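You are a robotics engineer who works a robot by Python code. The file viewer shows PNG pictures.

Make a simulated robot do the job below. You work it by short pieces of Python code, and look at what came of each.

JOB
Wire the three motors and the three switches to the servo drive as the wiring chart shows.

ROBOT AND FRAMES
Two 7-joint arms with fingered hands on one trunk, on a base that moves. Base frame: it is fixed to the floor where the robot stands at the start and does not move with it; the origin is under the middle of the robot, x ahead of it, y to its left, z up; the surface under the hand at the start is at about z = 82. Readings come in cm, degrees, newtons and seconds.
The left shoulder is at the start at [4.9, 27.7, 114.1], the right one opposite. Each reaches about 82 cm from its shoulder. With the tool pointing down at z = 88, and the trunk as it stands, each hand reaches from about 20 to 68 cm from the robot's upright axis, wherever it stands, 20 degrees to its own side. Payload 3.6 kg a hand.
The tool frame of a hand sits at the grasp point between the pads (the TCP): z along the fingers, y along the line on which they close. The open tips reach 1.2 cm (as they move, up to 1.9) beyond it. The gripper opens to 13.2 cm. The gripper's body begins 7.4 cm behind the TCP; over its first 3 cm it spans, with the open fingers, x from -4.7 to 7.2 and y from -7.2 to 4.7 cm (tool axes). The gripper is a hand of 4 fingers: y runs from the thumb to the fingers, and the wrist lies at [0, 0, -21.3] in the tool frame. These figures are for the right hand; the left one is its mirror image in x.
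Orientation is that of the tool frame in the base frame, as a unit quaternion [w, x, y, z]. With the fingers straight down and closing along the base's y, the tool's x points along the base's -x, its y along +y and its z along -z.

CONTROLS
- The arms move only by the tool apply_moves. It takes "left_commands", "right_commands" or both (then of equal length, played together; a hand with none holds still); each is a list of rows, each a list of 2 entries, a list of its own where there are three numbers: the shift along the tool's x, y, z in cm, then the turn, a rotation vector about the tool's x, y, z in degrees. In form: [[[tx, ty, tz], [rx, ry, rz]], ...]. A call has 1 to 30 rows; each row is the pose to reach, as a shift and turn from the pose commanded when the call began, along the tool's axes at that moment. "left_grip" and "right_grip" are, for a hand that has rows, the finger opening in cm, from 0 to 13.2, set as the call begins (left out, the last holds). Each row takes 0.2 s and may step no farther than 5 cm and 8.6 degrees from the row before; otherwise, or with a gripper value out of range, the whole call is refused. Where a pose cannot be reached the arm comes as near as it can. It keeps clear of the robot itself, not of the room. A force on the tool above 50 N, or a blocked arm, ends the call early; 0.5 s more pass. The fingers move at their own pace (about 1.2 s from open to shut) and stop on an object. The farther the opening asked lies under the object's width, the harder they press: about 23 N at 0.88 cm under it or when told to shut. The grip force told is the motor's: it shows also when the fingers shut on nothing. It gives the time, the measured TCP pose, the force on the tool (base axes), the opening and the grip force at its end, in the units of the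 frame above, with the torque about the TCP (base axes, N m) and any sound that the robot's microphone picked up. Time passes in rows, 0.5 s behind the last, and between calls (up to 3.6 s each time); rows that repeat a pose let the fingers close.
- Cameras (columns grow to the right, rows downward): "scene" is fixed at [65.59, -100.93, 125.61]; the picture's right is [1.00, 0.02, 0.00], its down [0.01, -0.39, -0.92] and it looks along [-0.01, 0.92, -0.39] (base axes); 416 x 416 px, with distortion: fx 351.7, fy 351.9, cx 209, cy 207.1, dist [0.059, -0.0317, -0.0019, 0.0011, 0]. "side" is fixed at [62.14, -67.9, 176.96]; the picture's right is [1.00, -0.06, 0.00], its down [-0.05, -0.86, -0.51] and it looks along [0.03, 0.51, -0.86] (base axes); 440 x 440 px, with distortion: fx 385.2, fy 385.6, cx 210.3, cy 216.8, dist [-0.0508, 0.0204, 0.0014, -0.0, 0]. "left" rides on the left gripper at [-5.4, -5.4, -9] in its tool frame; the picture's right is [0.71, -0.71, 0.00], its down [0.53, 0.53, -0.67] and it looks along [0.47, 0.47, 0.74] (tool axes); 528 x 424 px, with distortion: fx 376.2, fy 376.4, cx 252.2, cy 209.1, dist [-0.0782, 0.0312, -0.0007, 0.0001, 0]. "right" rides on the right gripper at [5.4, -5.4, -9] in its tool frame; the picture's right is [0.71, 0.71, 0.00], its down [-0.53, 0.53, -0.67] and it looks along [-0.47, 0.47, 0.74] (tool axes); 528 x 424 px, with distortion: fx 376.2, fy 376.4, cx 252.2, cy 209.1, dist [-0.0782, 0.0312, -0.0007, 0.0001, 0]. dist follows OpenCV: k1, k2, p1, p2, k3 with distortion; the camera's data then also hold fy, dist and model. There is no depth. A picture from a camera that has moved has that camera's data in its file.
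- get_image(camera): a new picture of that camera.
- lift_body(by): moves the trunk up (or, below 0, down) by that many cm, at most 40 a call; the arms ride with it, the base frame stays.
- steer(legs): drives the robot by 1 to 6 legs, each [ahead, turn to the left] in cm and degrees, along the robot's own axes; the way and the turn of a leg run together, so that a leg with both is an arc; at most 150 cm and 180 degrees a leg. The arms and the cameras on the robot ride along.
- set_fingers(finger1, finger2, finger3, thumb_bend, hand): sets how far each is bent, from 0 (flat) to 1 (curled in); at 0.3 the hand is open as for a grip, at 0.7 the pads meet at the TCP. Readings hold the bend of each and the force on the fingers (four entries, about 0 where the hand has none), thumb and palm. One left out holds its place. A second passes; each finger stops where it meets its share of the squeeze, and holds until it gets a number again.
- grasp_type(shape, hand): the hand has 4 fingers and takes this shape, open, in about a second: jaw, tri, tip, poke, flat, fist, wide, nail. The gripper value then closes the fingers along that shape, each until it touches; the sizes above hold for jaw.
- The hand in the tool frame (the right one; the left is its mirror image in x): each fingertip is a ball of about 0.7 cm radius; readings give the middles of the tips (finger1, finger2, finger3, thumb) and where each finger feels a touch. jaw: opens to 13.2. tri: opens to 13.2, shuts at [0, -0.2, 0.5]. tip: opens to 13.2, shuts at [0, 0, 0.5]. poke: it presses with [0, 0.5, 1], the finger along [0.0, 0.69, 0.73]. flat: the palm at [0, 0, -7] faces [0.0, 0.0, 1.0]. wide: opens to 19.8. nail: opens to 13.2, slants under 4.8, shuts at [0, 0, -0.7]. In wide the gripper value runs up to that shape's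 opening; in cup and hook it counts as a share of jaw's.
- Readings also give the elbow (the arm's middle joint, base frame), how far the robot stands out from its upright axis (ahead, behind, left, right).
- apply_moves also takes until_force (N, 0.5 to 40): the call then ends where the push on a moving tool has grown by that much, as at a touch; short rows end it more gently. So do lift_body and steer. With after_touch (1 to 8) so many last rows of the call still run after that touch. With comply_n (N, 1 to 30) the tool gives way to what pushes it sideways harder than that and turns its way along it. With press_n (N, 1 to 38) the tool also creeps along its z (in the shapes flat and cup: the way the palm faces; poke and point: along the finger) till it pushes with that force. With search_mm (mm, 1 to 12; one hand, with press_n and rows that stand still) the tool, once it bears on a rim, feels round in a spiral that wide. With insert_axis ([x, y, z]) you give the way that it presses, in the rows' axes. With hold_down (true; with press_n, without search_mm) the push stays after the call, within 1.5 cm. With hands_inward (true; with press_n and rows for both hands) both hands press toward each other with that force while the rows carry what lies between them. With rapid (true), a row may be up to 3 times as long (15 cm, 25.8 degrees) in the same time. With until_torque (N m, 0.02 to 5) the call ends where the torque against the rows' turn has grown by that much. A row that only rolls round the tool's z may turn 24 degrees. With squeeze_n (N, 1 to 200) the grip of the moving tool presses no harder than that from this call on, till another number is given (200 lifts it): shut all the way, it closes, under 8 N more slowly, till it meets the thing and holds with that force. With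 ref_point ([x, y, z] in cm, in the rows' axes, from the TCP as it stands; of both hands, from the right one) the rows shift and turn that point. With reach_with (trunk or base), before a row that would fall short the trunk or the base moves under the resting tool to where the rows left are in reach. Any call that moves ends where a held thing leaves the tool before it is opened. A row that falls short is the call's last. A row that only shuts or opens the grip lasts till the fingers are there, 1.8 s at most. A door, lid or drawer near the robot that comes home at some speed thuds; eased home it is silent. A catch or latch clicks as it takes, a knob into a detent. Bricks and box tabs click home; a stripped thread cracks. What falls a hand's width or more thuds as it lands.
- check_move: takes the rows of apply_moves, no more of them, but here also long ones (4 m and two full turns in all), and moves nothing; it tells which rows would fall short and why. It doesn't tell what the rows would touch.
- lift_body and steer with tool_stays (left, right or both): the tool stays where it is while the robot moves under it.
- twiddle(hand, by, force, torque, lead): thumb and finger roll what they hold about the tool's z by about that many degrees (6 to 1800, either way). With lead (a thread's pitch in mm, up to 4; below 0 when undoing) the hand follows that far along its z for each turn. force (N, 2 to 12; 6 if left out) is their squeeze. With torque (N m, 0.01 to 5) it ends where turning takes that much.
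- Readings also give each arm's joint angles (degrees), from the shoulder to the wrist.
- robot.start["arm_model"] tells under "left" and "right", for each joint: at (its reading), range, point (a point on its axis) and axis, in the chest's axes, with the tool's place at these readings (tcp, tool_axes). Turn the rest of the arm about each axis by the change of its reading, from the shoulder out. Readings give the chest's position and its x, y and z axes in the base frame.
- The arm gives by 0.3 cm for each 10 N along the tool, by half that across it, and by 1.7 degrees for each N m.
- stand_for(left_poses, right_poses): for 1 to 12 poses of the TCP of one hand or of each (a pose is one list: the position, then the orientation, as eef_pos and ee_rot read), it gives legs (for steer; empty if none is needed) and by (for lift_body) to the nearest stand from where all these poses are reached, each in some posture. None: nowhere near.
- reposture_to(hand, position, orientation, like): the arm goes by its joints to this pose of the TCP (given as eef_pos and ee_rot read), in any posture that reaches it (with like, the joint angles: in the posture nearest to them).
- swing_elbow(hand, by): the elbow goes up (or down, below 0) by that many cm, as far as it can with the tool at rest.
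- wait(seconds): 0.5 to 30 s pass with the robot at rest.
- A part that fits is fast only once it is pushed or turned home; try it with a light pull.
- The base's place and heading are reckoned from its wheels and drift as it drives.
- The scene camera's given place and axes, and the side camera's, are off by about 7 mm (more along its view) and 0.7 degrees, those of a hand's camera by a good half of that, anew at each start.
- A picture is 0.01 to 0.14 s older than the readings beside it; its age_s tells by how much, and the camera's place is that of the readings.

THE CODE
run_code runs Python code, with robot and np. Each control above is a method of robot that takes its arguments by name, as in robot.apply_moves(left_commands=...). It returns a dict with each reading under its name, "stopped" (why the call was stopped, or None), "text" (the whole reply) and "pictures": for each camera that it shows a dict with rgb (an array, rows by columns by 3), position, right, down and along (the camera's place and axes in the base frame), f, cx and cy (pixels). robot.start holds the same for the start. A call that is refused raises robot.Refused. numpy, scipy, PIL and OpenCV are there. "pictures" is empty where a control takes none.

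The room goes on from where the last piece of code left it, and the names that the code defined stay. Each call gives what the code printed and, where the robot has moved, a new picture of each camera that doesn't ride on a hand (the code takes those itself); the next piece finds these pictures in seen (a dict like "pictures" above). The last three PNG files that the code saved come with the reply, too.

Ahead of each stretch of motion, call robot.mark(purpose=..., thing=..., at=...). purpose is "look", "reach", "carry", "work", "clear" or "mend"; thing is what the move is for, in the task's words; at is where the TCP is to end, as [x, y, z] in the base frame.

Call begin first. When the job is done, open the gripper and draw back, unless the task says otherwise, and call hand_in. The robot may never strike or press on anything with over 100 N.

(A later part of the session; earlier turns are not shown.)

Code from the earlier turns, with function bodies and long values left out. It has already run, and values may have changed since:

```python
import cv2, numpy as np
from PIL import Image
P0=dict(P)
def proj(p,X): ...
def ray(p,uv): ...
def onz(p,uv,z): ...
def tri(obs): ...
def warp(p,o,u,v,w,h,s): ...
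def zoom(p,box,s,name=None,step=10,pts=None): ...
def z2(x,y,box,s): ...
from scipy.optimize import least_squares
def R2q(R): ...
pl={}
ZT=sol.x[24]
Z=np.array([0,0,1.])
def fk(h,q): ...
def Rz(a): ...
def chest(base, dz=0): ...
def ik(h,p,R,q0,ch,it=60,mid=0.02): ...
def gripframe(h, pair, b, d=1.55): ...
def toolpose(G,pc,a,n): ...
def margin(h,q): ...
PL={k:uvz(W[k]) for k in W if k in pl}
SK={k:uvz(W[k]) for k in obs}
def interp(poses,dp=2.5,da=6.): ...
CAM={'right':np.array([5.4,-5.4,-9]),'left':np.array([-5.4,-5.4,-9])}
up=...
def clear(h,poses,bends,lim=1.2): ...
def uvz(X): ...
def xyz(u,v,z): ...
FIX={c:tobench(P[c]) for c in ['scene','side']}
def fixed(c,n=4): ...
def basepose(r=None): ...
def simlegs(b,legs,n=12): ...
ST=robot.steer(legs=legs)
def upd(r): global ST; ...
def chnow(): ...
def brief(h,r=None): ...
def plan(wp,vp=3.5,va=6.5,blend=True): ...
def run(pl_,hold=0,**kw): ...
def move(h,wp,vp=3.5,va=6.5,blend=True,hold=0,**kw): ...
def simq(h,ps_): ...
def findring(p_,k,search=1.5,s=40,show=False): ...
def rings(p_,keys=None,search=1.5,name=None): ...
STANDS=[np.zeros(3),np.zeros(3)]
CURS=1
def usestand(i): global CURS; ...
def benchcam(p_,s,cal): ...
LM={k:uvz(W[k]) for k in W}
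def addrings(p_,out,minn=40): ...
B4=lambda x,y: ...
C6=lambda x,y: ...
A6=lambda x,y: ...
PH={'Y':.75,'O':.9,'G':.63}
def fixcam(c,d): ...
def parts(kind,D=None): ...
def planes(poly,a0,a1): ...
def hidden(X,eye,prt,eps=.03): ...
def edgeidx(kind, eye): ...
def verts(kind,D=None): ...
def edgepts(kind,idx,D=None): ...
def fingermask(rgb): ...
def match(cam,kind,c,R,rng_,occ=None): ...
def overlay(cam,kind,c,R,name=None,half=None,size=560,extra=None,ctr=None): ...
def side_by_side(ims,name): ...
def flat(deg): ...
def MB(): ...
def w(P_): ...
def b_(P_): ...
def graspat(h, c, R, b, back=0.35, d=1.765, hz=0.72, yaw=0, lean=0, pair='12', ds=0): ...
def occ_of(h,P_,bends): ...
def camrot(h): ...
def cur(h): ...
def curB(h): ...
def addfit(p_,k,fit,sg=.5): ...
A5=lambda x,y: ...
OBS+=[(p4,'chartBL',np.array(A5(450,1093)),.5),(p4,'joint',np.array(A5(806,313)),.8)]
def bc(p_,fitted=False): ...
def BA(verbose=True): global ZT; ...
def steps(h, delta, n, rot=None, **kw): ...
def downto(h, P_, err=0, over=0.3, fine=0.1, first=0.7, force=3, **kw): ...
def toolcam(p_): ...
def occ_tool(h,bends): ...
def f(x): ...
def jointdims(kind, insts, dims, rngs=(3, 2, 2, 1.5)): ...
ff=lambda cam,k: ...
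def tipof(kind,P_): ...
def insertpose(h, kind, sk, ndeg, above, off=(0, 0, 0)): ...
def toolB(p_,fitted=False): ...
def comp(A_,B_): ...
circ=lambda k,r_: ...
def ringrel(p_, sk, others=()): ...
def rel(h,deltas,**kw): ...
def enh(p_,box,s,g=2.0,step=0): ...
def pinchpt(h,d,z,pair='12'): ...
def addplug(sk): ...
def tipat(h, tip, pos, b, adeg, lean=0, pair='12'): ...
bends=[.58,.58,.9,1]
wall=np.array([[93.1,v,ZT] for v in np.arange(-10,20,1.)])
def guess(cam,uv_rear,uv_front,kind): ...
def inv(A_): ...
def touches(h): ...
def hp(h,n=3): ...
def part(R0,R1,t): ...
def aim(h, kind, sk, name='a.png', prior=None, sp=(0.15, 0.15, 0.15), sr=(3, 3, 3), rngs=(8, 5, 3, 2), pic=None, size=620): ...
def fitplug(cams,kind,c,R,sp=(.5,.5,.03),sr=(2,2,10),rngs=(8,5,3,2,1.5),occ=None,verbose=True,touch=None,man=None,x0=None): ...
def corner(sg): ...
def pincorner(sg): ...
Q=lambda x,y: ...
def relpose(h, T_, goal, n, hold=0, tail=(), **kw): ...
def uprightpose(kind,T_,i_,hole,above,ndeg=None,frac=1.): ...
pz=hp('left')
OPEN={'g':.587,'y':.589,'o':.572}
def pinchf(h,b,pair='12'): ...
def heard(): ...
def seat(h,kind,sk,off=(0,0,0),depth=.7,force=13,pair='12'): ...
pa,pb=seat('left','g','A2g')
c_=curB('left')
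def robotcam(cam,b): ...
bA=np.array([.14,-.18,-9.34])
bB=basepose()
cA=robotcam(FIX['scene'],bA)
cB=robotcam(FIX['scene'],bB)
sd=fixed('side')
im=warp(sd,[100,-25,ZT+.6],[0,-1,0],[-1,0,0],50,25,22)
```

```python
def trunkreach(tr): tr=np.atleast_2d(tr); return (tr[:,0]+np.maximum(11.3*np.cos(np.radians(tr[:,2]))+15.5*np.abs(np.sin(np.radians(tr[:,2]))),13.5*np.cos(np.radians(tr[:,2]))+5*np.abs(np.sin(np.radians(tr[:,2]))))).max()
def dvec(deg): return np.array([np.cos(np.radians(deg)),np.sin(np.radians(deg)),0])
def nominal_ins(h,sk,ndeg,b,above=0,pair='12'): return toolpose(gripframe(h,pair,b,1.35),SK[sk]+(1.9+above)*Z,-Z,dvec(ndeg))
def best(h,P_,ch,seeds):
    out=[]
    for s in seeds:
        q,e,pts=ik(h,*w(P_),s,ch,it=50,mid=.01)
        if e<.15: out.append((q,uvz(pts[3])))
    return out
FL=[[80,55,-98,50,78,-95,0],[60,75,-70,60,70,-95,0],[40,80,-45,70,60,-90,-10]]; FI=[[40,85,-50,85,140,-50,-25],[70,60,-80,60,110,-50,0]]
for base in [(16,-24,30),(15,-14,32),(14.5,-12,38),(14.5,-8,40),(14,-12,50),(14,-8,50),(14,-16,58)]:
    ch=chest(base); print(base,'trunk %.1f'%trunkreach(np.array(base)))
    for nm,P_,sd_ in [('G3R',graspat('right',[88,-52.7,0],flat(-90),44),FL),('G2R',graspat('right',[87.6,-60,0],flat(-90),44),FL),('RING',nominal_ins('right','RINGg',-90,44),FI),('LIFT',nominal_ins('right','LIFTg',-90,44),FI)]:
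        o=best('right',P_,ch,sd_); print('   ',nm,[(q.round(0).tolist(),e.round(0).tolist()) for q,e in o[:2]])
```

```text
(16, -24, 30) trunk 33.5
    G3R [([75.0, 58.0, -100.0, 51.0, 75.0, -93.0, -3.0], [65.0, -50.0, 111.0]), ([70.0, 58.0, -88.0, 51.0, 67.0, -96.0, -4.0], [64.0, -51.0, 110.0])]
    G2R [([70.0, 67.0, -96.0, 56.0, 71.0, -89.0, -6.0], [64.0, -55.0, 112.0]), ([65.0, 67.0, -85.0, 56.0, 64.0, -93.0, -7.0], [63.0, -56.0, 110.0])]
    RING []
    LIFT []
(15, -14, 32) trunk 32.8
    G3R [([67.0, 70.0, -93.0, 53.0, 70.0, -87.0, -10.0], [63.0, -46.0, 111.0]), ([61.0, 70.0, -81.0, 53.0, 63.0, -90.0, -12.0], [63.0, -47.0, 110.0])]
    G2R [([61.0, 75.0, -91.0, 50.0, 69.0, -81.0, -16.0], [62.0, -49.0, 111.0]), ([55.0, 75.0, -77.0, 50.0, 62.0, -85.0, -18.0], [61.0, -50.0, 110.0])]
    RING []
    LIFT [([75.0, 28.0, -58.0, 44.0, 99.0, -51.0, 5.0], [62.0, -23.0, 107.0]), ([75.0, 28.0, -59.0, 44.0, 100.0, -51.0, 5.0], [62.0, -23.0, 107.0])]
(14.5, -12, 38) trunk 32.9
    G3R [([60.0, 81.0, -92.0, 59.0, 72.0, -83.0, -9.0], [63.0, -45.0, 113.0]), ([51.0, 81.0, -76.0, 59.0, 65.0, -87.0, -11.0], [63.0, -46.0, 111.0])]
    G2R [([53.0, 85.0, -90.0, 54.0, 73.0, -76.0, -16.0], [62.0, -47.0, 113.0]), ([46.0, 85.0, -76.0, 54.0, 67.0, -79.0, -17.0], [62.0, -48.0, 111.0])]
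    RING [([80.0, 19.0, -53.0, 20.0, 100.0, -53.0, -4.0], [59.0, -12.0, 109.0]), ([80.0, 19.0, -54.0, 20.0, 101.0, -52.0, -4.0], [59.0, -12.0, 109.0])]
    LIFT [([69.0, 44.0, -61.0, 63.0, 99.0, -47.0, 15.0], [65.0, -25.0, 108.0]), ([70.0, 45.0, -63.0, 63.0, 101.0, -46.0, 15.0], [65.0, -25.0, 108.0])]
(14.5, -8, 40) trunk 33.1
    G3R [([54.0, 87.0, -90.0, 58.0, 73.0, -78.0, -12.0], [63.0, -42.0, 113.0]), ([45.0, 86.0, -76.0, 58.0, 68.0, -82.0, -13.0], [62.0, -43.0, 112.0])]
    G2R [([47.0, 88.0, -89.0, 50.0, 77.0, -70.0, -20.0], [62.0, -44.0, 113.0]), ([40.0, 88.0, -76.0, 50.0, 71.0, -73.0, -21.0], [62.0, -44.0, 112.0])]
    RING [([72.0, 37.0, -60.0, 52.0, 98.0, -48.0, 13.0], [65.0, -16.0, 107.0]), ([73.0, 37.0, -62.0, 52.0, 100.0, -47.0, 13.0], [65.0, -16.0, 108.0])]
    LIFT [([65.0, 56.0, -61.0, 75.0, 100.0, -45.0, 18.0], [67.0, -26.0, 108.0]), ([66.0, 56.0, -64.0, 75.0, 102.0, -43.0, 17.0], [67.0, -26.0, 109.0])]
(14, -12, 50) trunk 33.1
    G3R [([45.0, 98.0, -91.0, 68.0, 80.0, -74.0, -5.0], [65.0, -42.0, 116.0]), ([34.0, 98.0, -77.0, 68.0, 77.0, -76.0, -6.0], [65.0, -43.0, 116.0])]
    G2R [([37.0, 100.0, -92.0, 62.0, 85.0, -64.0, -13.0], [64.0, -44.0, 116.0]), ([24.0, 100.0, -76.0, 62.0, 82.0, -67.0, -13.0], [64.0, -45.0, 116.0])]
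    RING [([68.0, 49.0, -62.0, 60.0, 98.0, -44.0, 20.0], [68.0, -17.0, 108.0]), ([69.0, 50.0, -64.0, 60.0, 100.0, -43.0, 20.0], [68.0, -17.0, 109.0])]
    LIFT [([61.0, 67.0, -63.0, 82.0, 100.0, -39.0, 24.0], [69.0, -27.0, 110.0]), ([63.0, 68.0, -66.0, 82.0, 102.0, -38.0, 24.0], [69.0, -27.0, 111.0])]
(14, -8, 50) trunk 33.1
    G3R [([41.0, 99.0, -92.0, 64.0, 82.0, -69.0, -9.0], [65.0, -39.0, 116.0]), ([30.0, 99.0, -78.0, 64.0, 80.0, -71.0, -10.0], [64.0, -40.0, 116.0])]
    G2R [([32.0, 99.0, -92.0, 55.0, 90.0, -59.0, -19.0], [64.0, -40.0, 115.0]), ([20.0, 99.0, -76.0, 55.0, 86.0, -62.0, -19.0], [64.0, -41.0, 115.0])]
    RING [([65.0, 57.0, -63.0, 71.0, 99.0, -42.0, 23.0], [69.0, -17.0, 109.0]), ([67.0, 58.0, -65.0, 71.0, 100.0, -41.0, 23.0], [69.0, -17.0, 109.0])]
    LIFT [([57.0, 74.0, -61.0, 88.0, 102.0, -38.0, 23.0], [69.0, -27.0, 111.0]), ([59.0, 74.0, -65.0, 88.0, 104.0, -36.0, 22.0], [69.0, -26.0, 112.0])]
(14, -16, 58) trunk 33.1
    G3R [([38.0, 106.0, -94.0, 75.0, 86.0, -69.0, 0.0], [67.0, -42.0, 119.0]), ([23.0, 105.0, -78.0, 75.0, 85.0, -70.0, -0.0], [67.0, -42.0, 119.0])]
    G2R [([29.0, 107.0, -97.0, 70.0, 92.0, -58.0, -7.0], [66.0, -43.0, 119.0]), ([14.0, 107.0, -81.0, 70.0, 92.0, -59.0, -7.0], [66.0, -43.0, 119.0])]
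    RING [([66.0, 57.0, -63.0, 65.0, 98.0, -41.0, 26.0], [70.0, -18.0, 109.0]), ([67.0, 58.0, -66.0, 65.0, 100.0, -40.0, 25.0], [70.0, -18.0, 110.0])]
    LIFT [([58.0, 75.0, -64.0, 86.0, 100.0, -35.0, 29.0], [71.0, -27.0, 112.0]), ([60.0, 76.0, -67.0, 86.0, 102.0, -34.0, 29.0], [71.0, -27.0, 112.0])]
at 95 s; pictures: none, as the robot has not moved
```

```python
bp=basepose()
def robotpose(xr,yr,z,b=None):
    b=basepose() if b is None else b; return np.array([b[0],b[1],0])+Rz(b[2])@[xr,yr,0]+[0,0,z]
Rpark=toolpose(gripframe('left','12',60),[0,0,0],dvec(bp[2]+70),Z)[1]
park=(robotpose(40,40,102),Rpark); print(park[0])
wp=[w((c_[0]+[-.5,3,3],c_[1])),w((np.array([72,0,103.]),part(c_[1],Rpark,.35))),w(park)]
pl_=plan({'left':wp},vp=3,va=7); simq('left',pl_['left']); print(clear('left',pl_['left'],bends,1.2))
goal=np.array([14.5,-8,40.]); f=lambda x:simlegs(bp,[[x[0],0],[0,x[1]],[x[2],0]])[-1]-goal
x=least_squares(f,[-13,70,13]).x; legs=[[round(float(x[0]),1),0],[0,round(float(x[1]),1)],[round(float(x[2]),1),0]]; print(legs,trunkreach(simlegs(bp,legs)))
```

```text
[ 69.9104472  -10.21248759 102.        ]
left rows 17 end q [  82.   82.  -68.  126.   80. -108.   -6.] err 0.00 margin 6 elbow min z 117 end [ 60.  12. 121.]
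{('f2tip', 'cordA2g'): 0.81, ('f2', 'cordA2g'): 1.14}
[[-13.3, 0], [0, 70.9], [14.2, 0]] 33.13051606985107
at 95 s; pictures: none, as the robot has not moved
```

```python
Rpark=toolpose(gripframe('left','12',55),[0,0,0],dvec(bp[2]+55),Z)[1]; park=(robotpose(48,36,103),Rpark)
wp=[w((c_[0]+[-.5,3,3],c_[1])),w((np.array([74,-2,102.]),part(c_[1],Rpark,.35))),w(park)]
pl_=plan({'left':wp},vp=3,va=7); simq('left',pl_['left']); print(park[0],clear('left',pl_['left'],bends,1.2))
run(pl_); brief('left')
def drive(legs,**kw):
    upd(robot.steer(legs=legs,**kw)); STANDS.append(STANDS[CURS].copy()); usestand(len(STANDS)-1); print('base',basepose().round(1),ST['stopped'])
robot.mark(purpose='reach',thing='other plugs of the rear green leads',at=list(map(float,xyz(88,-52,85))))
drive(legs); brief('right')
pr=hp('right'); o=rings(pr,search=2); zoom(pr,(0,0,528,424),1.5,'a.png',step=0,pts=proj(bc(pr),[SK[k] for k in SK]))
```

```text
left rows 19 end q [  92.   72.  -78.  115.   72. -102.  -20.] err 0.01 margin 12 elbow min z 117 end [ 62.   6. 122.]
[ 74.71843181 -17.75458836 103.        ] {('f2tip', 'cordA2g'): 0.81, ('f2', 'cordA2g'): 1.14}
t 98.9 stopped: None | tcp [ 74.73 -17.74 103.07] F [ 0.4 -0.3  0. ] mean None T [0.02, 0.02, 0.0] q [  85.   70.  -68.  115.   69. -107.  -22.] 
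   bend [0.59, 0.59, 0.92, 1.0] ff [0.0, 0.0, 0.0, 0.0, 0.0, 0.0] tips [[-2.51, -0.02, 0.57], [0.0, 2.43, 0.75], [-1.49, 0.04, -2.44], [0.04, 2.6, -3.9]]
   >> left joints allow a turn about the tool's z of: [150.0, -190.0]
base [ 17.9 -11.5  38.5] None
t 104.8 stopped: None | tcp [ 65.89 -11.91 108.69] F [-0.6  1.1  0.7] mean None T [-0.03, -0.01, -0.01] q [ 78.  76. -42. 116. -70. 110. 153.] 
   bend [0.54, 0.54, 0.92, 1.0] ff [0.0, 0.0, 0.0, 0.0, 0.0, 0.0] tips [[3.17, 0.03, 0.62], [0.04, 3.18, 0.64], [1.6, -0.04, -2.51], [0.06, 2.61, -3.85]]
BENDg [ 0.4  -0.28] n 72 r 1.34 w 0.74 rms 0.015
A1o [ 0.29 -0.32] n 72 r 1.28 w 0.37 rms 0.007
A1g [ 0.29 -0.37] n 72 r 1.36 w 0.47 rms 0.014
A2o [ 0.18 -0.35] n 72 r 1.28 w 0.38 rms 0.007
at 105 s; pictures: scene, side, a.png
```

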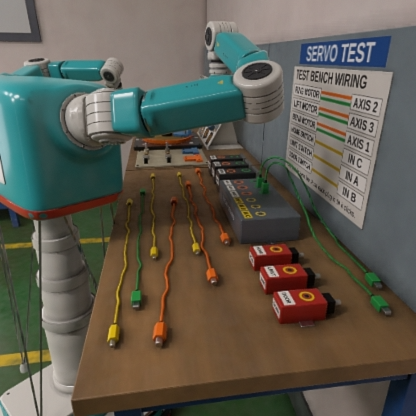

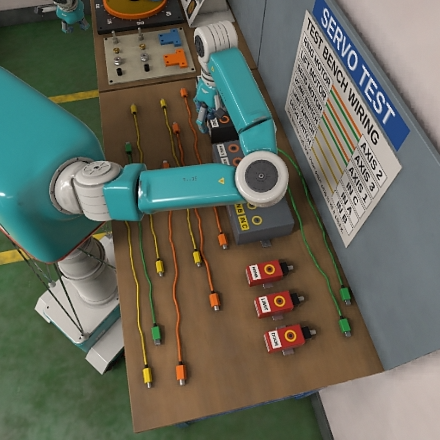

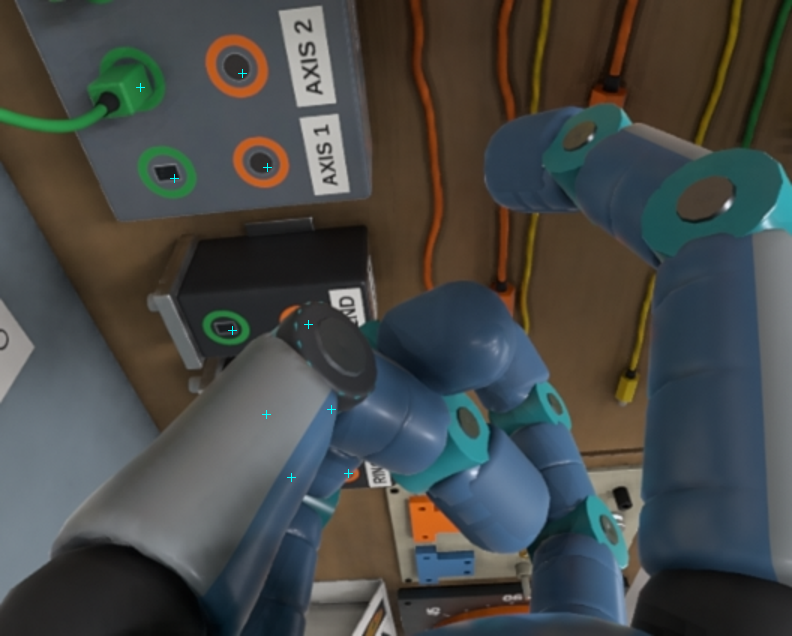

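```python
print([l for l in ST['text'].split('\n') if not l.startswith(('left','right'))])
sc=fixed('scene'); sd=fixed('side'); b=basepose()
pts=np.array([robotpose(x,y,82,b) for x,y in [(11,-14.5),(13.2,-4.5),(0,0)]])
side_by_side([zoom(sc,(0,170,140,416),3.2,step=0,pts=proj(sc,pts)),zoom(sd,(0,150,140,396),3.2,step=0,pts=proj(sd,pts))],'a.png')
```

```text
['t: 104.8', 'trunk travel left (down, up): [-40.0, 27.6]', 'robot x, y, heading: [19.45, -8.0, 48.1]', 'stands out: [51.3, 26.1, 56.9, 59.6]', 'chest position: [19.92, -7.44, 112.3]', 'chest axes: [[0.6697, 0.7415, -0.0401], [-0.7421, 0.6703, -0.0003], [0.0266, 0.0299, 0.9992]]']
at 105 s; pictures: a.png
```

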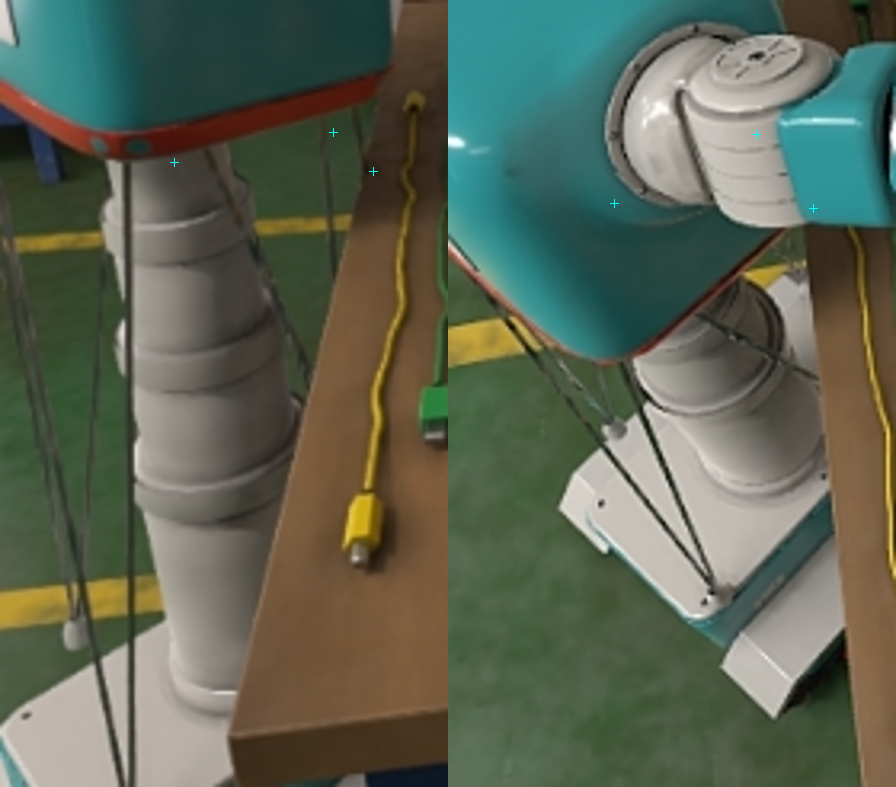

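```python
addrings(pr,o)
robot.mark(purpose='mend',thing='stand: keep the trunk clear of the bench',at=list(map(float,xyz(62,-5,109))))
drive([[-4.2,10]])
pr2=hp('right'); o=rings(pr2,search=2); addrings(pr2,o); BA(2)
ch=chnow(); q0=np.array(ST['right_joint angles'])
Rp=graspat('right',[88,-52.7,0],flat(-90),44,yaw=25)[1]
for tgt in ([70,-42,103],[66,-40,104]):
    q1,e,pts=ik('right',*w((np.array(tgt,float),Rp)),[60,95,-85,100,85,-90,0],ch,mid=.004); print(tgt,q1.round(0),e,uvz(pts[3]).round(0))
    for t in np.linspace(0,1,8):
        p_,R_,pts,_=fk('right',q0+(q1-q0)*t); p_=ch[1]@p_+ch[0]; R_=ch[1]@R_
        print('  ',round(t,1),uvz(p_).round(0),'cam',uvz(p_+R_@CAM['right']).round(0),clear('right',[(p_,R_)],bends,4))
```

```text
base [ 14.7 -15.2  48.1] None
RINGg [0.77 0.19] n 53 r 1.35 w 0.89 rms 0.033
LIFTo [0.58 0.12] n 72 r 1.27 w 0.76 rms 0.016
LIFTg [0.65 0.06] n 72 r 1.35 w 0.78 rms 0.017
BENDo [ 0.48 -0.02] n 72 r 1.27 w 0.66 rms 0.012
BENDg [ 0.54 -0.06] n 72 r 1.36 w 0.67 rms 0.014
A1o [ 0.38 -0.19] n 72 r 1.28 w 0.38 rms 0.007
A1g [ 0.41 -0.23] n 72 r 1.37 w 0.47 rms 0.024
cost 33.8 calL [-0.18 -0.12 -0.32 -0.11  0.28 -0.09] +- [0.1  0.09 0.09 0.14 0.15 0.2 ] 
calR [-0.84  0.15  0.35 -0.2   0.11 -0.28] +- [0.18 0.16 0.14 0.13 0.16 0.18] 
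z [82.11 88.86 85.86] [0.1  0.08 0.11] stand [-0.2   0.15  0.43]
[70, -42, 103] [  56.  131.  -64.  142.   80. -102.    7.] 3.788140767037414e-05 [ 54. -53. 129.]
   0.0 [ 62.  -7. 109.] cam [ 63. -14. 118.] {}
   0.1 [ 54.  -4. 110.] cam [ 60. -13. 114.] {}
   0.3 [ 51.   1. 116.] cam [ 57.  -9. 114.] {}
   0.4 [ 57.   4. 121.] cam [ 58.  -6. 115.] {}
   0.6 [ 70.   2. 120.] cam [ 65.  -7. 113.] {}
   0.7 [ 80.  -8. 112.] cam [ 71. -15. 108.] {}
   0.9 [ 80. -26. 104.] cam [ 69. -28. 105.] {}
   1.0 [ 70. -42. 103.] cam [ 60. -39. 109.] {}
[66, -40, 104] [  49.  133.  -51.  142.   89. -104.   15.] 3.5578238913497384 [ 53. -52. 130.]
   0.0 [ 62.  -7. 109.] cam [ 63. -14. 118.] {}
   0.1 [ 53.  -4. 110.] cam [ 59. -13. 115.] {}
   0.3 [ 50.   0. 117.] cam [ 56. -10. 115.] {}
   0.4 [ 57.   4. 123.] cam [ 57.  -6. 117.] {}
   0.6 [ 69.   2. 122.] cam [ 64.  -6. 116.] {}
   0.7 [ 79.  -8. 114.] cam [ 69. -14. 111.] {}
   0.9 [ 79. -25. 106.] cam [ 67. -27. 107.] {}
   1.0 [ 68. -40. 105.] cam [ 59. -37. 111.] {}
at 106 s; pictures: scene, side
```

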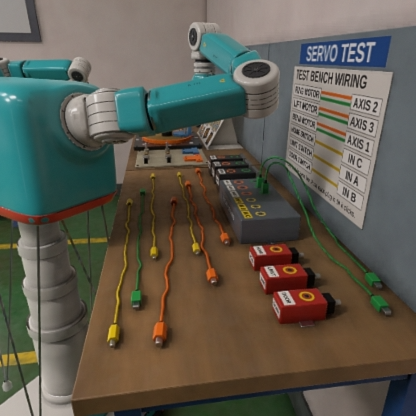

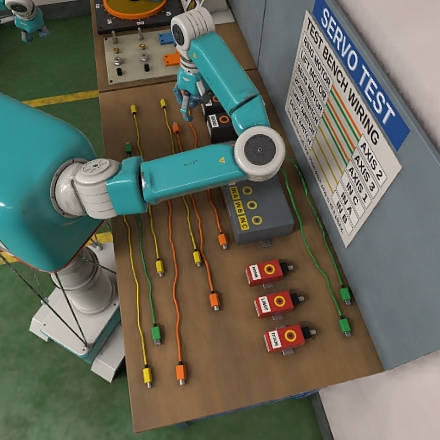

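```python
for tgt in ([77,-48,105],[79,-50,106]):
    q1,e,pts=ik('right',*w((np.array(tgt,float),Rp)),[50,110,-80,110,85,-90,0],ch,mid=.004); print(tgt,q1.round(0),e,uvz(pts[3]).round(0))
    print('  ',[uvz(ch[1]@fk('right',q0+(q1-q0)*t)[0]+ch[0]).round(0).tolist() for t in np.linspace(0,1,11)])
L_=P0['left']['rgb'][:,::-1]; R_=P0['right']['rgb']
a=zoom(L_,(0,0,528,424),1.7,step=50); b=zoom(R_,(0,0,528,424),1.7,step=50); side_by_side([a,b],'a.png')
```

```text
[77, -48, 105] [ 54. 136. -69. 126.  75. -92. -11.] 0.0019951297125493828 [ 52. -54. 130.]
   [[62.0, -7.0, 109.0], [57.0, -5.0, 109.0], [54.0, -2.0, 111.0], [55.0, 1.0, 116.0], [61.0, 3.0, 119.0], [70.0, 3.0, 121.0], [80.0, -2.0, 119.0], [87.0, -12.0, 115.0], [90.0, -24.0, 110.0], [86.0, -37.0, 106.0], [77.0, -48.0, 105.0]]
[79, -50, 106] [ 57. 136. -72. 120.  74. -90. -17.] 0.0016842550300639266 [ 51. -54. 129.]
   [[62.0, -7.0, 109.0], [58.0, -5.0, 109.0], [55.0, -2.0, 112.0], [56.0, 1.0, 116.0], [62.0, 3.0, 120.0], [72.0, 2.0, 122.0], [82.0, -3.0, 120.0], [90.0, -13.0, 117.0], [92.0, -26.0, 112.0], [88.0, -40.0, 107.0], [79.0, -50.0, 106.0]]
at 106 s; pictures: a.png
```

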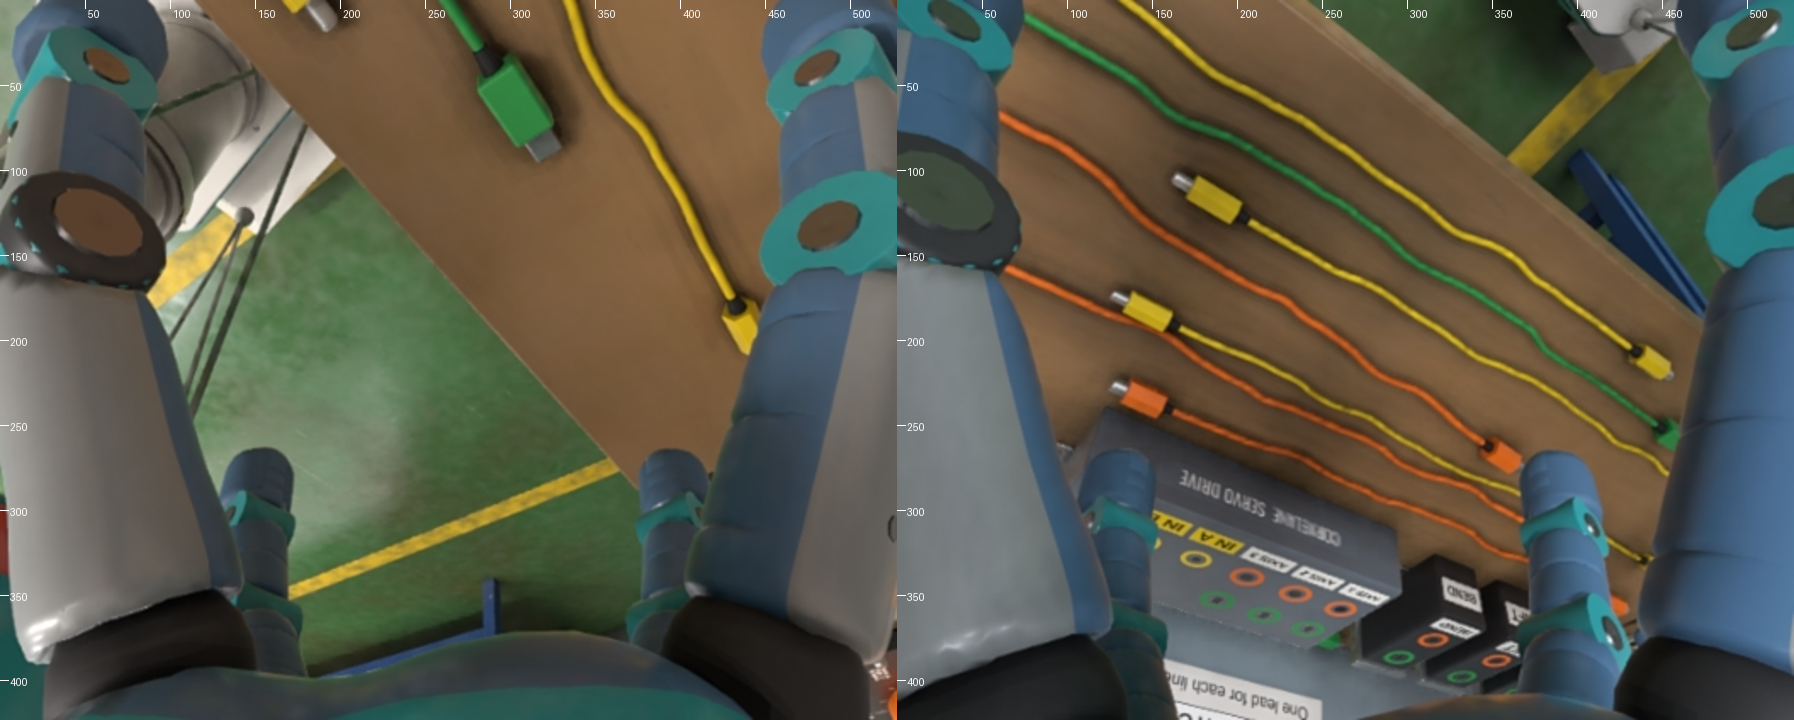

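```python
for yaw in (0,25):
  Rp=graspat('right',[88,-52.7,0],flat(-90),44,yaw=yaw)[1]
  for tgt in ([74,-22,108],[78,-28,108],[74,-35,107],[80,-40,106]):
    q1,e,pts=ik('right',*w((np.array(tgt,float),Rp)),[60,100,-85,100,85,-90,0],ch,mid=.004)
    tr=np.array([uvz(ch[1]@fk('right',q0+(q1-q0)*t)[0]+ch[0]) for t in np.linspace(0,1,21)])
    print(yaw,tgt,q1.round(0),round(e,2),uvz(pts[3]).round(0),'max u %.0f min z %.0f'%(tr[:,0].max(),tr[:,2].min()))
```

```text
0 [74, -22, 108] [ 130.   77. -134.  100.  111. -113.   30.] 0.22 [ 65. -33. 132.] max u 84 min z 105
0 [78, -28, 108] [ 133.   85. -140.   97.  101. -113.   21.] 0.5 [ 65. -37. 131.] max u 90 min z 106
0 [74, -35, 107] [ 116.  106. -113.  114.   92. -113.   25.] 7.54 [ 63. -46. 125.] max u 88 min z 104
0 [80, -40, 106] [  82.  109.  -83.  103.   81. -113.    8.] 5.06 [ 63. -48. 123.] max u 95 min z 104
25 [74, -22, 108] [ 130.   83. -126.  115.   96. -113.   19.] 0.16 [ 65. -36. 131.] max u 80 min z 107
25 [78, -28, 108] [ 129.   95. -126.  114.   84. -113.    8.] 1.54 [ 64. -42. 128.] max u 86 min z 107
25 [74, -35, 107] [  59.  113.  -51.  129.   84. -113.    7.] 4.21 [ 61. -49. 124.] max u 84 min z 105
25 [80, -40, 106] [  65.  119.  -67.  119.   74. -109.   -8.] 0.0 [ 59. -51. 125.] max u 91 min z 106
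at 106 s; pictures: none, as the robot has not moved
```

```python
out=[]
for yaw in (35,50,65):
 for b in (44,):
  Rp=graspat('right',[88,-52.7,0],flat(-90),b,yaw=yaw)[1]
  for u_ in (74,78,82):
   for v_ in (-25,-35,-45):
    for z_ in (100,105):
     tgt=[u_,v_,z_]; q1,e,pts=ik('right',*w((np.array(tgt,float),Rp)),[60,100,-85,100,85,-90,0],ch,mid=.004,it=40)
     if e>.1: continue
     tr=np.array([uvz(ch[1]@fk('right',q0+(q1-q0)*t)[0]+ch[0]) for t in np.linspace(0,1,15)])
     out.append((margin('right',q1),yaw,tgt,q1.round(0),tr[:,0].max().round(0),tr[:,2].min().round(0)))
for o_ in sorted(out,key=lambda o_:-o_[0]):
    if o_[4]<=88 and o_[0]>6: print(o_)
```

```text
(np.float64(17.582543508998313), 50, [82, -35, 105], array([ 73., 119., -74., 126.,  65., -97., -21.]), np.float64(88.0), np.float64(105.0))
(np.float64(16.456610273893816), 50, [82, -35, 100], array([ 68., 117., -79., 128.,  60., -92., -14.]), np.float64(88.0), np.float64(100.0))
(np.float64(15.705828771059657), 65, [82, -25, 105], array([ 78., 107., -72., 127.,  63., -99., -24.]), np.float64(85.0), np.float64(105.0))
(np.float64(15.620593071677973), 65, [82, -25, 100], array([ 73., 105., -77., 128.,  57., -95., -18.]), np.float64(85.0), np.float64(100.0))
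(np.float64(13.555008590431441), 35, [78, -45, 100], array([ 59., 131., -79., 130.,  65., -87.,  -8.]), np.float64(87.0), np.float64(100.0))
(np.float64(12.310276101752066), 65, [82, -35, 105], array([ 72., 127., -76., 132.,  62., -83., -33.]), np.float64(87.0), np.float64(105.0))
(np.float64(10.981194047559057), 65, [82, -35, 100], array([ 67., 125., -80., 133.,  55., -78., -24.]), np.float64(86.0), np.float64(100.0))
(np.float64(9.367919465466343), 35, [78, -35, 100], array([  70.,  112.,  -78.,  129.,   68., -106.,    1.]), np.float64(86.0), np.float64(100.0))
(np.float64(9.256807726893143), 50, [82, -25, 100], array([  75.,   98.,  -77.,  121.,   63., -106.,   -8.]), np.float64(86.0), np.float64(100.0))
(np.float64(9.242063161475869), 50, [78, -35, 105], array([ 70., 122., -69., 135.,  68., -99., -16.]), np.float64(85.0), np.float64(105.0))
(np.float64(8.833603049676924), 65, [78, -25, 105], array([  78.,  108.,  -71.,  135.,   65., -104.,  -18.]), np.float64(81.0), np.float64(105.0))
(np.float64(7.906231205756882), 50, [78, -45, 100], array([ 62., 138., -85., 136.,  57., -75., -18.]), np.float64(85.0), np.float64(100.0))
(np.float64(7.837268803224731), 50, [78, -35, 100], array([ 66., 119., -76., 136.,  62., -95.,  -9.]), np.float64(84.0), np.float64(100.0))
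(np.float64(7.548177465982974), 65, [78, -25, 100], array([  73.,  105.,  -76.,  136.,   59., -100.,  -12.]), np.float64(81.0), np.float64(100.0))
(np.float64(6.689398817608009), 65, [82, -45, 100], array([ 61., 140., -88., 130.,  52., -58., -32.]), np.float64(87.0), np.float64(100.0))
(np.float64(6.667360015188805), 35, [74, -35, 100], array([  70.,  114.,  -77.,  137.,   71., -108.,    7.]), np.float64(82.0), np.float64(100.0))
(np.float64(6.468476473993775), 35, [74, -45, 105], array([ 64., 139., -73., 138.,  72., -93., -12.]), np.float64(85.0), np.float64(105.0))
at 106 s; pictures: none, as the robot has not moved
```

```python
Rp=graspat('right',[88,-52.7,0],flat(-90),44,yaw=25)[1]; mid=w((np.array([72.5,-43,105.]),Rp))
q1,e,pts=ik('right',*mid,[60,120,-70,130,75,-100,0],ch,mid=.004); print(q1.round(0),e)
robot.mark(purpose='reach',thing='other plug of the second green lead',at=list(map(float,xyz(90,-52,85))))
pinchf('right',.59)
upd(robot.reposture_to(hand='right',position=list(map(float,mid[0])),orientation=list(map(float,R2q(mid[1]))),like=list(map(float,q1)))); brief('right')
pr3=hp('right'); o=rings(pr3,search=2,name='b.png'); zoom(pr3,(0,0,528,424),1.5,'a.png',step=0,pts=proj(bc(pr3),[SK[k] for k in SK]))
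```

```text
[ 50. 134. -59. 136.  81. -99.   0.] 2.321880640870439e-05
t 112.4 stopped: None | tcp [ 72.54 -43.01 105.02] F [0.3 0.2 0. ] mean None T [0.01, -0.05, -0.01] q [ 50. 135. -58. 136.  82. -99.   0.] 
   bend [0.59, 0.59, 0.92, 1.0] ff [0.1, 0.0, 0.0, 0.0, 0.1, 0.1] tips [[2.44, 0.02, 0.61], [0.02, 2.51, 0.64], [1.6, -0.04, -2.51], [0.04, 2.56, -3.88]]
HOME [ 0.24 -0.24] n 72 r 1.11 w 0.40 rms 0.004
at 112 s; pictures: scene, side, b.png, a.png
```

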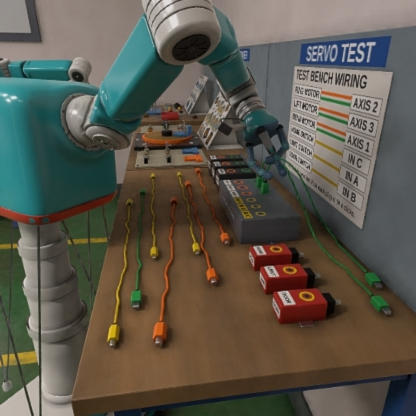

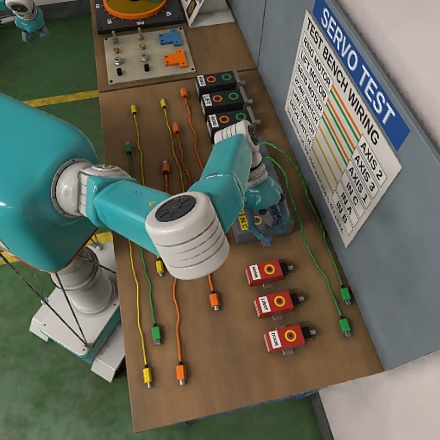

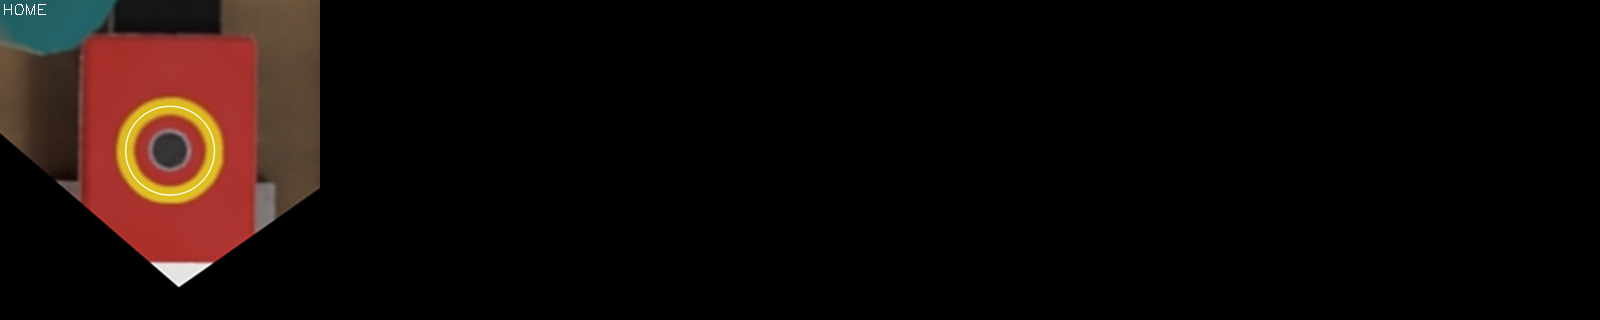

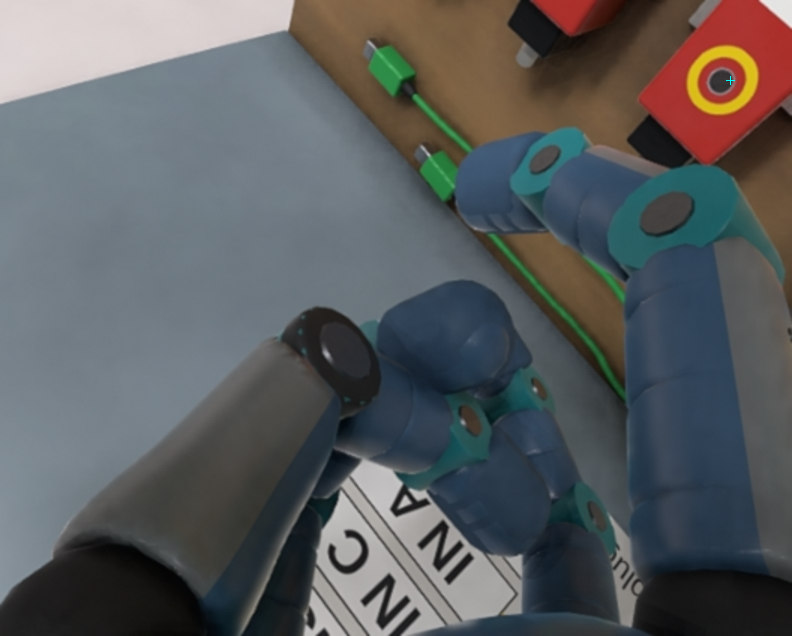

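```python
addrings(pr3,o)
def newlm(name,X): LM[name]=np.array(X,float); PL[name]=LM[name]; pl[name]={}
def seeplug(p_,name,kind,R0,rngs=(10,6,4,2),sr=(.3,.3,8),add=True,sp=(.6,.6,.03)):
    cam=bc(p_); h=p_['hand']
    f_=fitplug([cam],kind,[*PL[name][:2],ZT+PH[kind.upper()]],R0,sp=sp,sr=sr,rngs=rngs,occ=occ_of(h,toolB(p_),ST[h+'_bend']))
    if add: addfit(p_,name,f_)
    print('  ',name,f_[0].round(2),'yaw %.1f'%np.degrees(np.arctan2(f_[1][1,0],f_[1][0,0]))); return f_
newlm('G2Rb',[87.6,-60.1,ZT+.7]); newlm('G3Rb',[90.8,-52.7,ZT+.7])
fa=seeplug(pr3,'G2Rb','g',flat(-90)); fb=seeplug(pr3,'G3Rb','g',flat(-92))
ims=[overlay(bc(pr3),'g',*fa,size=400),overlay(bc(pr3),'g',*fb,size=400)]
for k,f_ in (('G2Rb',fa),('G3Rb',fb)):
    for c in ('scene','side'):
        cam=fixed(c); g=fitplug([cam],'g',*f_,sp=(.5,.5,.02),sr=(.2,.2,2),rngs=(2,1.5),verbose=False); OBS.append((c,k,proj(cam,g[0])[0],.5)); print(k,c,g[0].round(2))
BA(2); side_by_side(ims,'b.png')
f2r=np.array([0,2.76,.6]); vv=PL['G3Rb'][1]+3.0
d0=tipat('right',f2r,[92.0,vv,ZT+1.0],48,-60,3); d1=tipat('right',f2r,[88.6,vv-.3,ZT+1.0],46,-87,1)
print(clear('right',interp([w(d0),w(d1)],.3,3),bends,.6))
pl_=plan({'right':[w((d0[0]+[-2,0,7.5],d0[1]))]},vp=2.5); simq('right',pl_['right']); print(clear('right',pl_['right'],bends,1.5))
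run(pl_); brief('right')
pr4=hp('right'); fa=seeplug(pr4,'G2Rb','g',fa[1]); fb=seeplug(pr4,'G3Rb','g',fb[1])
side_by_side([overlay(bc(pr4),'g',*fb,size=636,half=100,extra=wall-[0,50,0]),zoom(pr4,(0,0,528,424),1.5,step=0)],'a.png')
```

```text
fit g d [ 0.11 -0.06 -0.    0.04  0.03 -2.05] n [(93, 98)] rms 0.37
   G2Rb [ 87.54 -60.21  82.81] yaw -92.1
  fit g d [ 0.16 -0.04 -0.    0.04  0.   -3.58] n [(80, 94)] rms 0.37
   G3Rb [ 90.75 -52.86  82.81] yaw -95.6
G2Rb scene [ 87.49 -60.28  82.8 ]
G2Rb side [ 87.5  -60.12  82.8 ]
G3Rb scene [ 90.66 -52.93  82.8 ]
G3Rb side [ 90.73 -52.71  82.81]
cost 36.7 calL [-0.18 -0.14 -0.34 -0.11  0.28 -0.08] +- [0.1  0.09 0.09 0.14 0.15 0.2 ] 
calR [-0.78  0.02  0.24 -0.15  0.09 -0.25] +- [0.14 0.12 0.12 0.13 0.15 0.15] 
z [82.08 88.87 85.9 ] [0.09 0.08 0.11] stand [-0.21  0.28  0.32]
{('f1tip', 'table'): 0.02, ('f1', 'table'): 0.2, ('f2tip', 'table'): 0.22, ('f2', 'table'): 0.4, ('f2', 'wall'): 0.52, ('f2tip', 'wall'): 0.57}
right rows 12 end q [ 34. 118. -73.  98.  68. -62. -13.] err 0.00 margin 9 elbow min z 125 end [ 60. -50. 125.]
{}
t 115.3 stopped: None | tcp [ 88.71 -51.99  92.2 ] F [-0.1  0.   0. ] mean None T [0.0, 0.01, -0.02] q [ 39. 119. -78.  99.  67. -62. -13.] 
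   bend [0.59, 0.59, 0.92, 1.0] ff [0.0, 0.1, 0.0, 0.1, 0.1, 0.1] tips [[2.44, 0.02, 0.61], [0.02, 2.51, 0.64], [1.6, -0.04, -2.51], [0.01, 2.59, -4.03]]
   >> right joints allow a turn about the tool's z of: [180.0, -160.0]
  fit g d [0. 0. 0. 0. 0. 0.] n [(0, 0)] rms 0.00
   G2Rb [ 87.53 -60.28  82.78] yaw -92.1
  fit g d [-0.02  0.11  0.    0.01  0.01  0.16] n [(55, 56)] rms 0.35
   G3Rb [ 90.87 -52.85  82.78] yaw -95.4
at 115 s; pictures: scene, side, b.png, a.png
```

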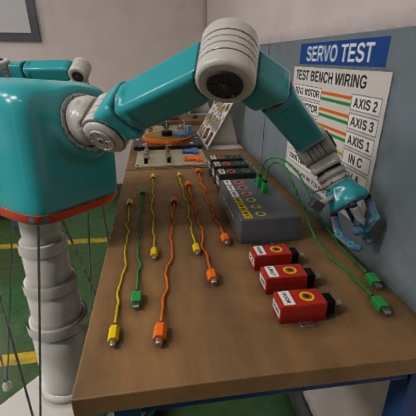

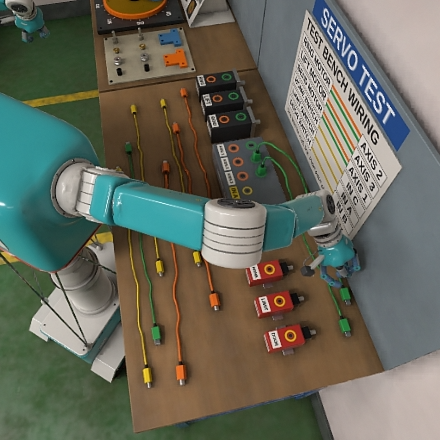

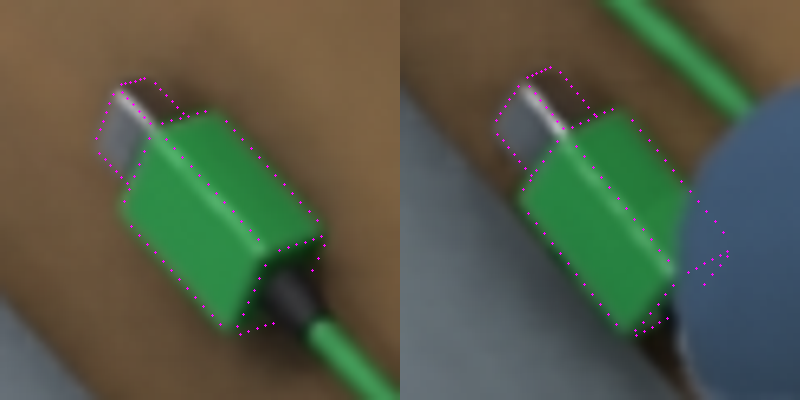

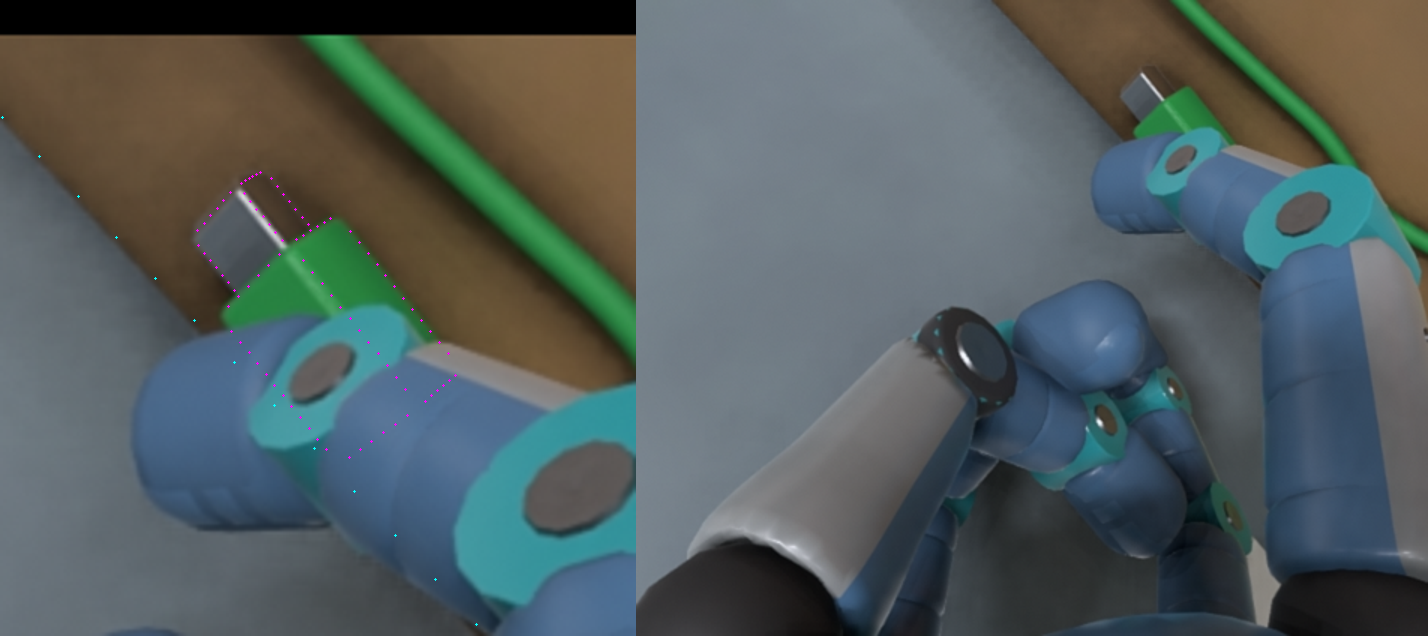

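```python
OBS[:]=[o_ for o_ in OBS if not(o_[0] is pr4 and o_[1]=='G2Rb')]
vv=fb[0][1]+3.5
d0=tipat('right',f2r,[92.17,vv,ZT+1.0],48,-60,3); d1=tipat('right',f2r,[88.5,vv-.3,ZT+1.0],46,-86,1)
move('right',[w(up(d0,3.5)),w(d0)],vp=.8,until_force=3); brief('right')
if not ST['stopped']:
    robot.mark(purpose='work',thing='second green lead: draw it off the wall',at=list(map(float,w(d1)[0])))
    move('right',[w(d1)],vp=.5,va=4,until_force=4); brief('right')
pr5=hp('right'); zoom(pr5,(0,0,528,424),1.6,'a.png',step=50)
```

```text
t 119.2 stopped: None | tcp [ 90.75 -51.29  84.78] F [0.  0.  0.6] mean None T [0.01, 0.0, 0.03] q [ 36. 107. -79.  89.  63. -59.  -9.] 
   bend [0.59, 0.59, 0.92, 1.0] ff [0.1, 0.0, 0.1, 0.0, 0.0, 0.1] tips [[2.44, 0.02, 0.61], [0.02, 2.51, 0.64], [1.6, -0.04, -2.51], [0.01, 2.59, -4.03]]
   >> right joints allow a turn about the tool's z of: [180.0, -160.0]
t 121.7 stopped: None | tcp [ 86.59 -50.73  84.73] F [-0.4  1.   0.7] mean None T [0.01, 0.01, 0.0] q [ 38. 101. -77.  84.  73. -80.   3.] 
   bend [0.59, 0.59, 0.92, 1.0] ff [0.0, 0.0, 0.0, 0.1, 0.0, 0.0] tips [[2.4, -0.01, 0.44], [0.02, 2.51, 0.64], [1.6, -0.04, -2.51], [0.04, 2.62, -3.92]]
   >> right joints allow a turn about the tool's z of: [170.0, -170.0]
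at 122 s; pictures: scene, side, a.png
```

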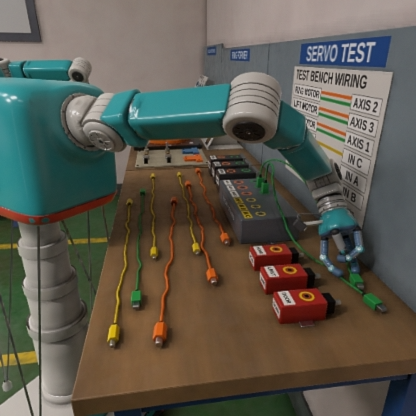

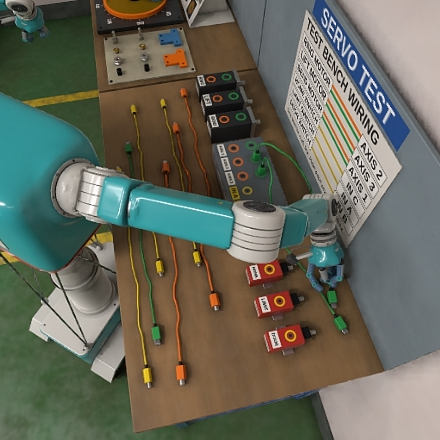

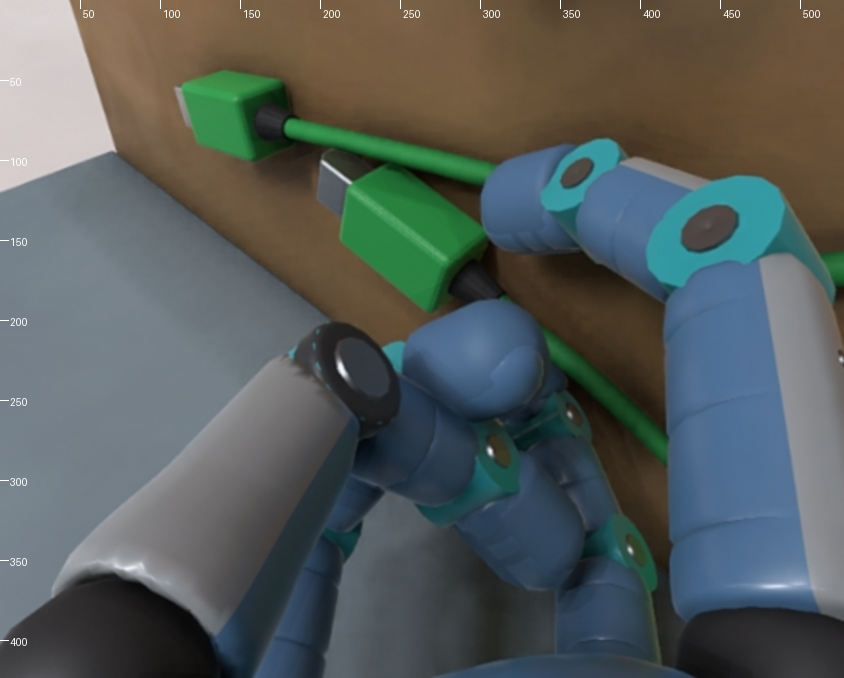

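```python
c5=bc(pr5); T5=toolB(pr5); Q=lambda x,y:z2(x,y,(0,0),1.6)
g=guess(c5,Q(462,272),Q(362,193),'g')
fb=fitplug([c5],'g',*g,sp=(.5,.5,.08),sr=(.5,.5,10),rngs=(12,8,5,3,2),occ=occ_of('right',T5,ST['right_bend'])); print(fb[0],np.degrees(np.arctan2(fb[1][1,0],fb[1][0,0])))
print('G2 cord',onz(c5,[Q(300,128),Q(400,151),Q(485,170),Q(840,267)],ZT+.35).round(1).tolist())
print('tips',(T5[0]+np.array(ST['right_fingertips'])[:2]@T5[1].T).round(2))
overlay(c5,'g',*fb,name='a.png',size=500)
```

```text
fit g d [-0.2  -0.05  0.14  0.18 -0.37 -0.43] n [(93, 98)] rms 0.74
[ 87.21969275 -52.9004445   82.91747765] -99.88725094899165
G2 cord [[86.4, -57.4, 82.4], [85.6, -53.8, 82.4], [85.1, -51.5, 82.4], [83.9, -45.4, 82.4]]
tips [[ 84.91 -49.92  83.27]
 [ 88.38 -49.75  83.13]]
at 122 s; pictures: a.png
```

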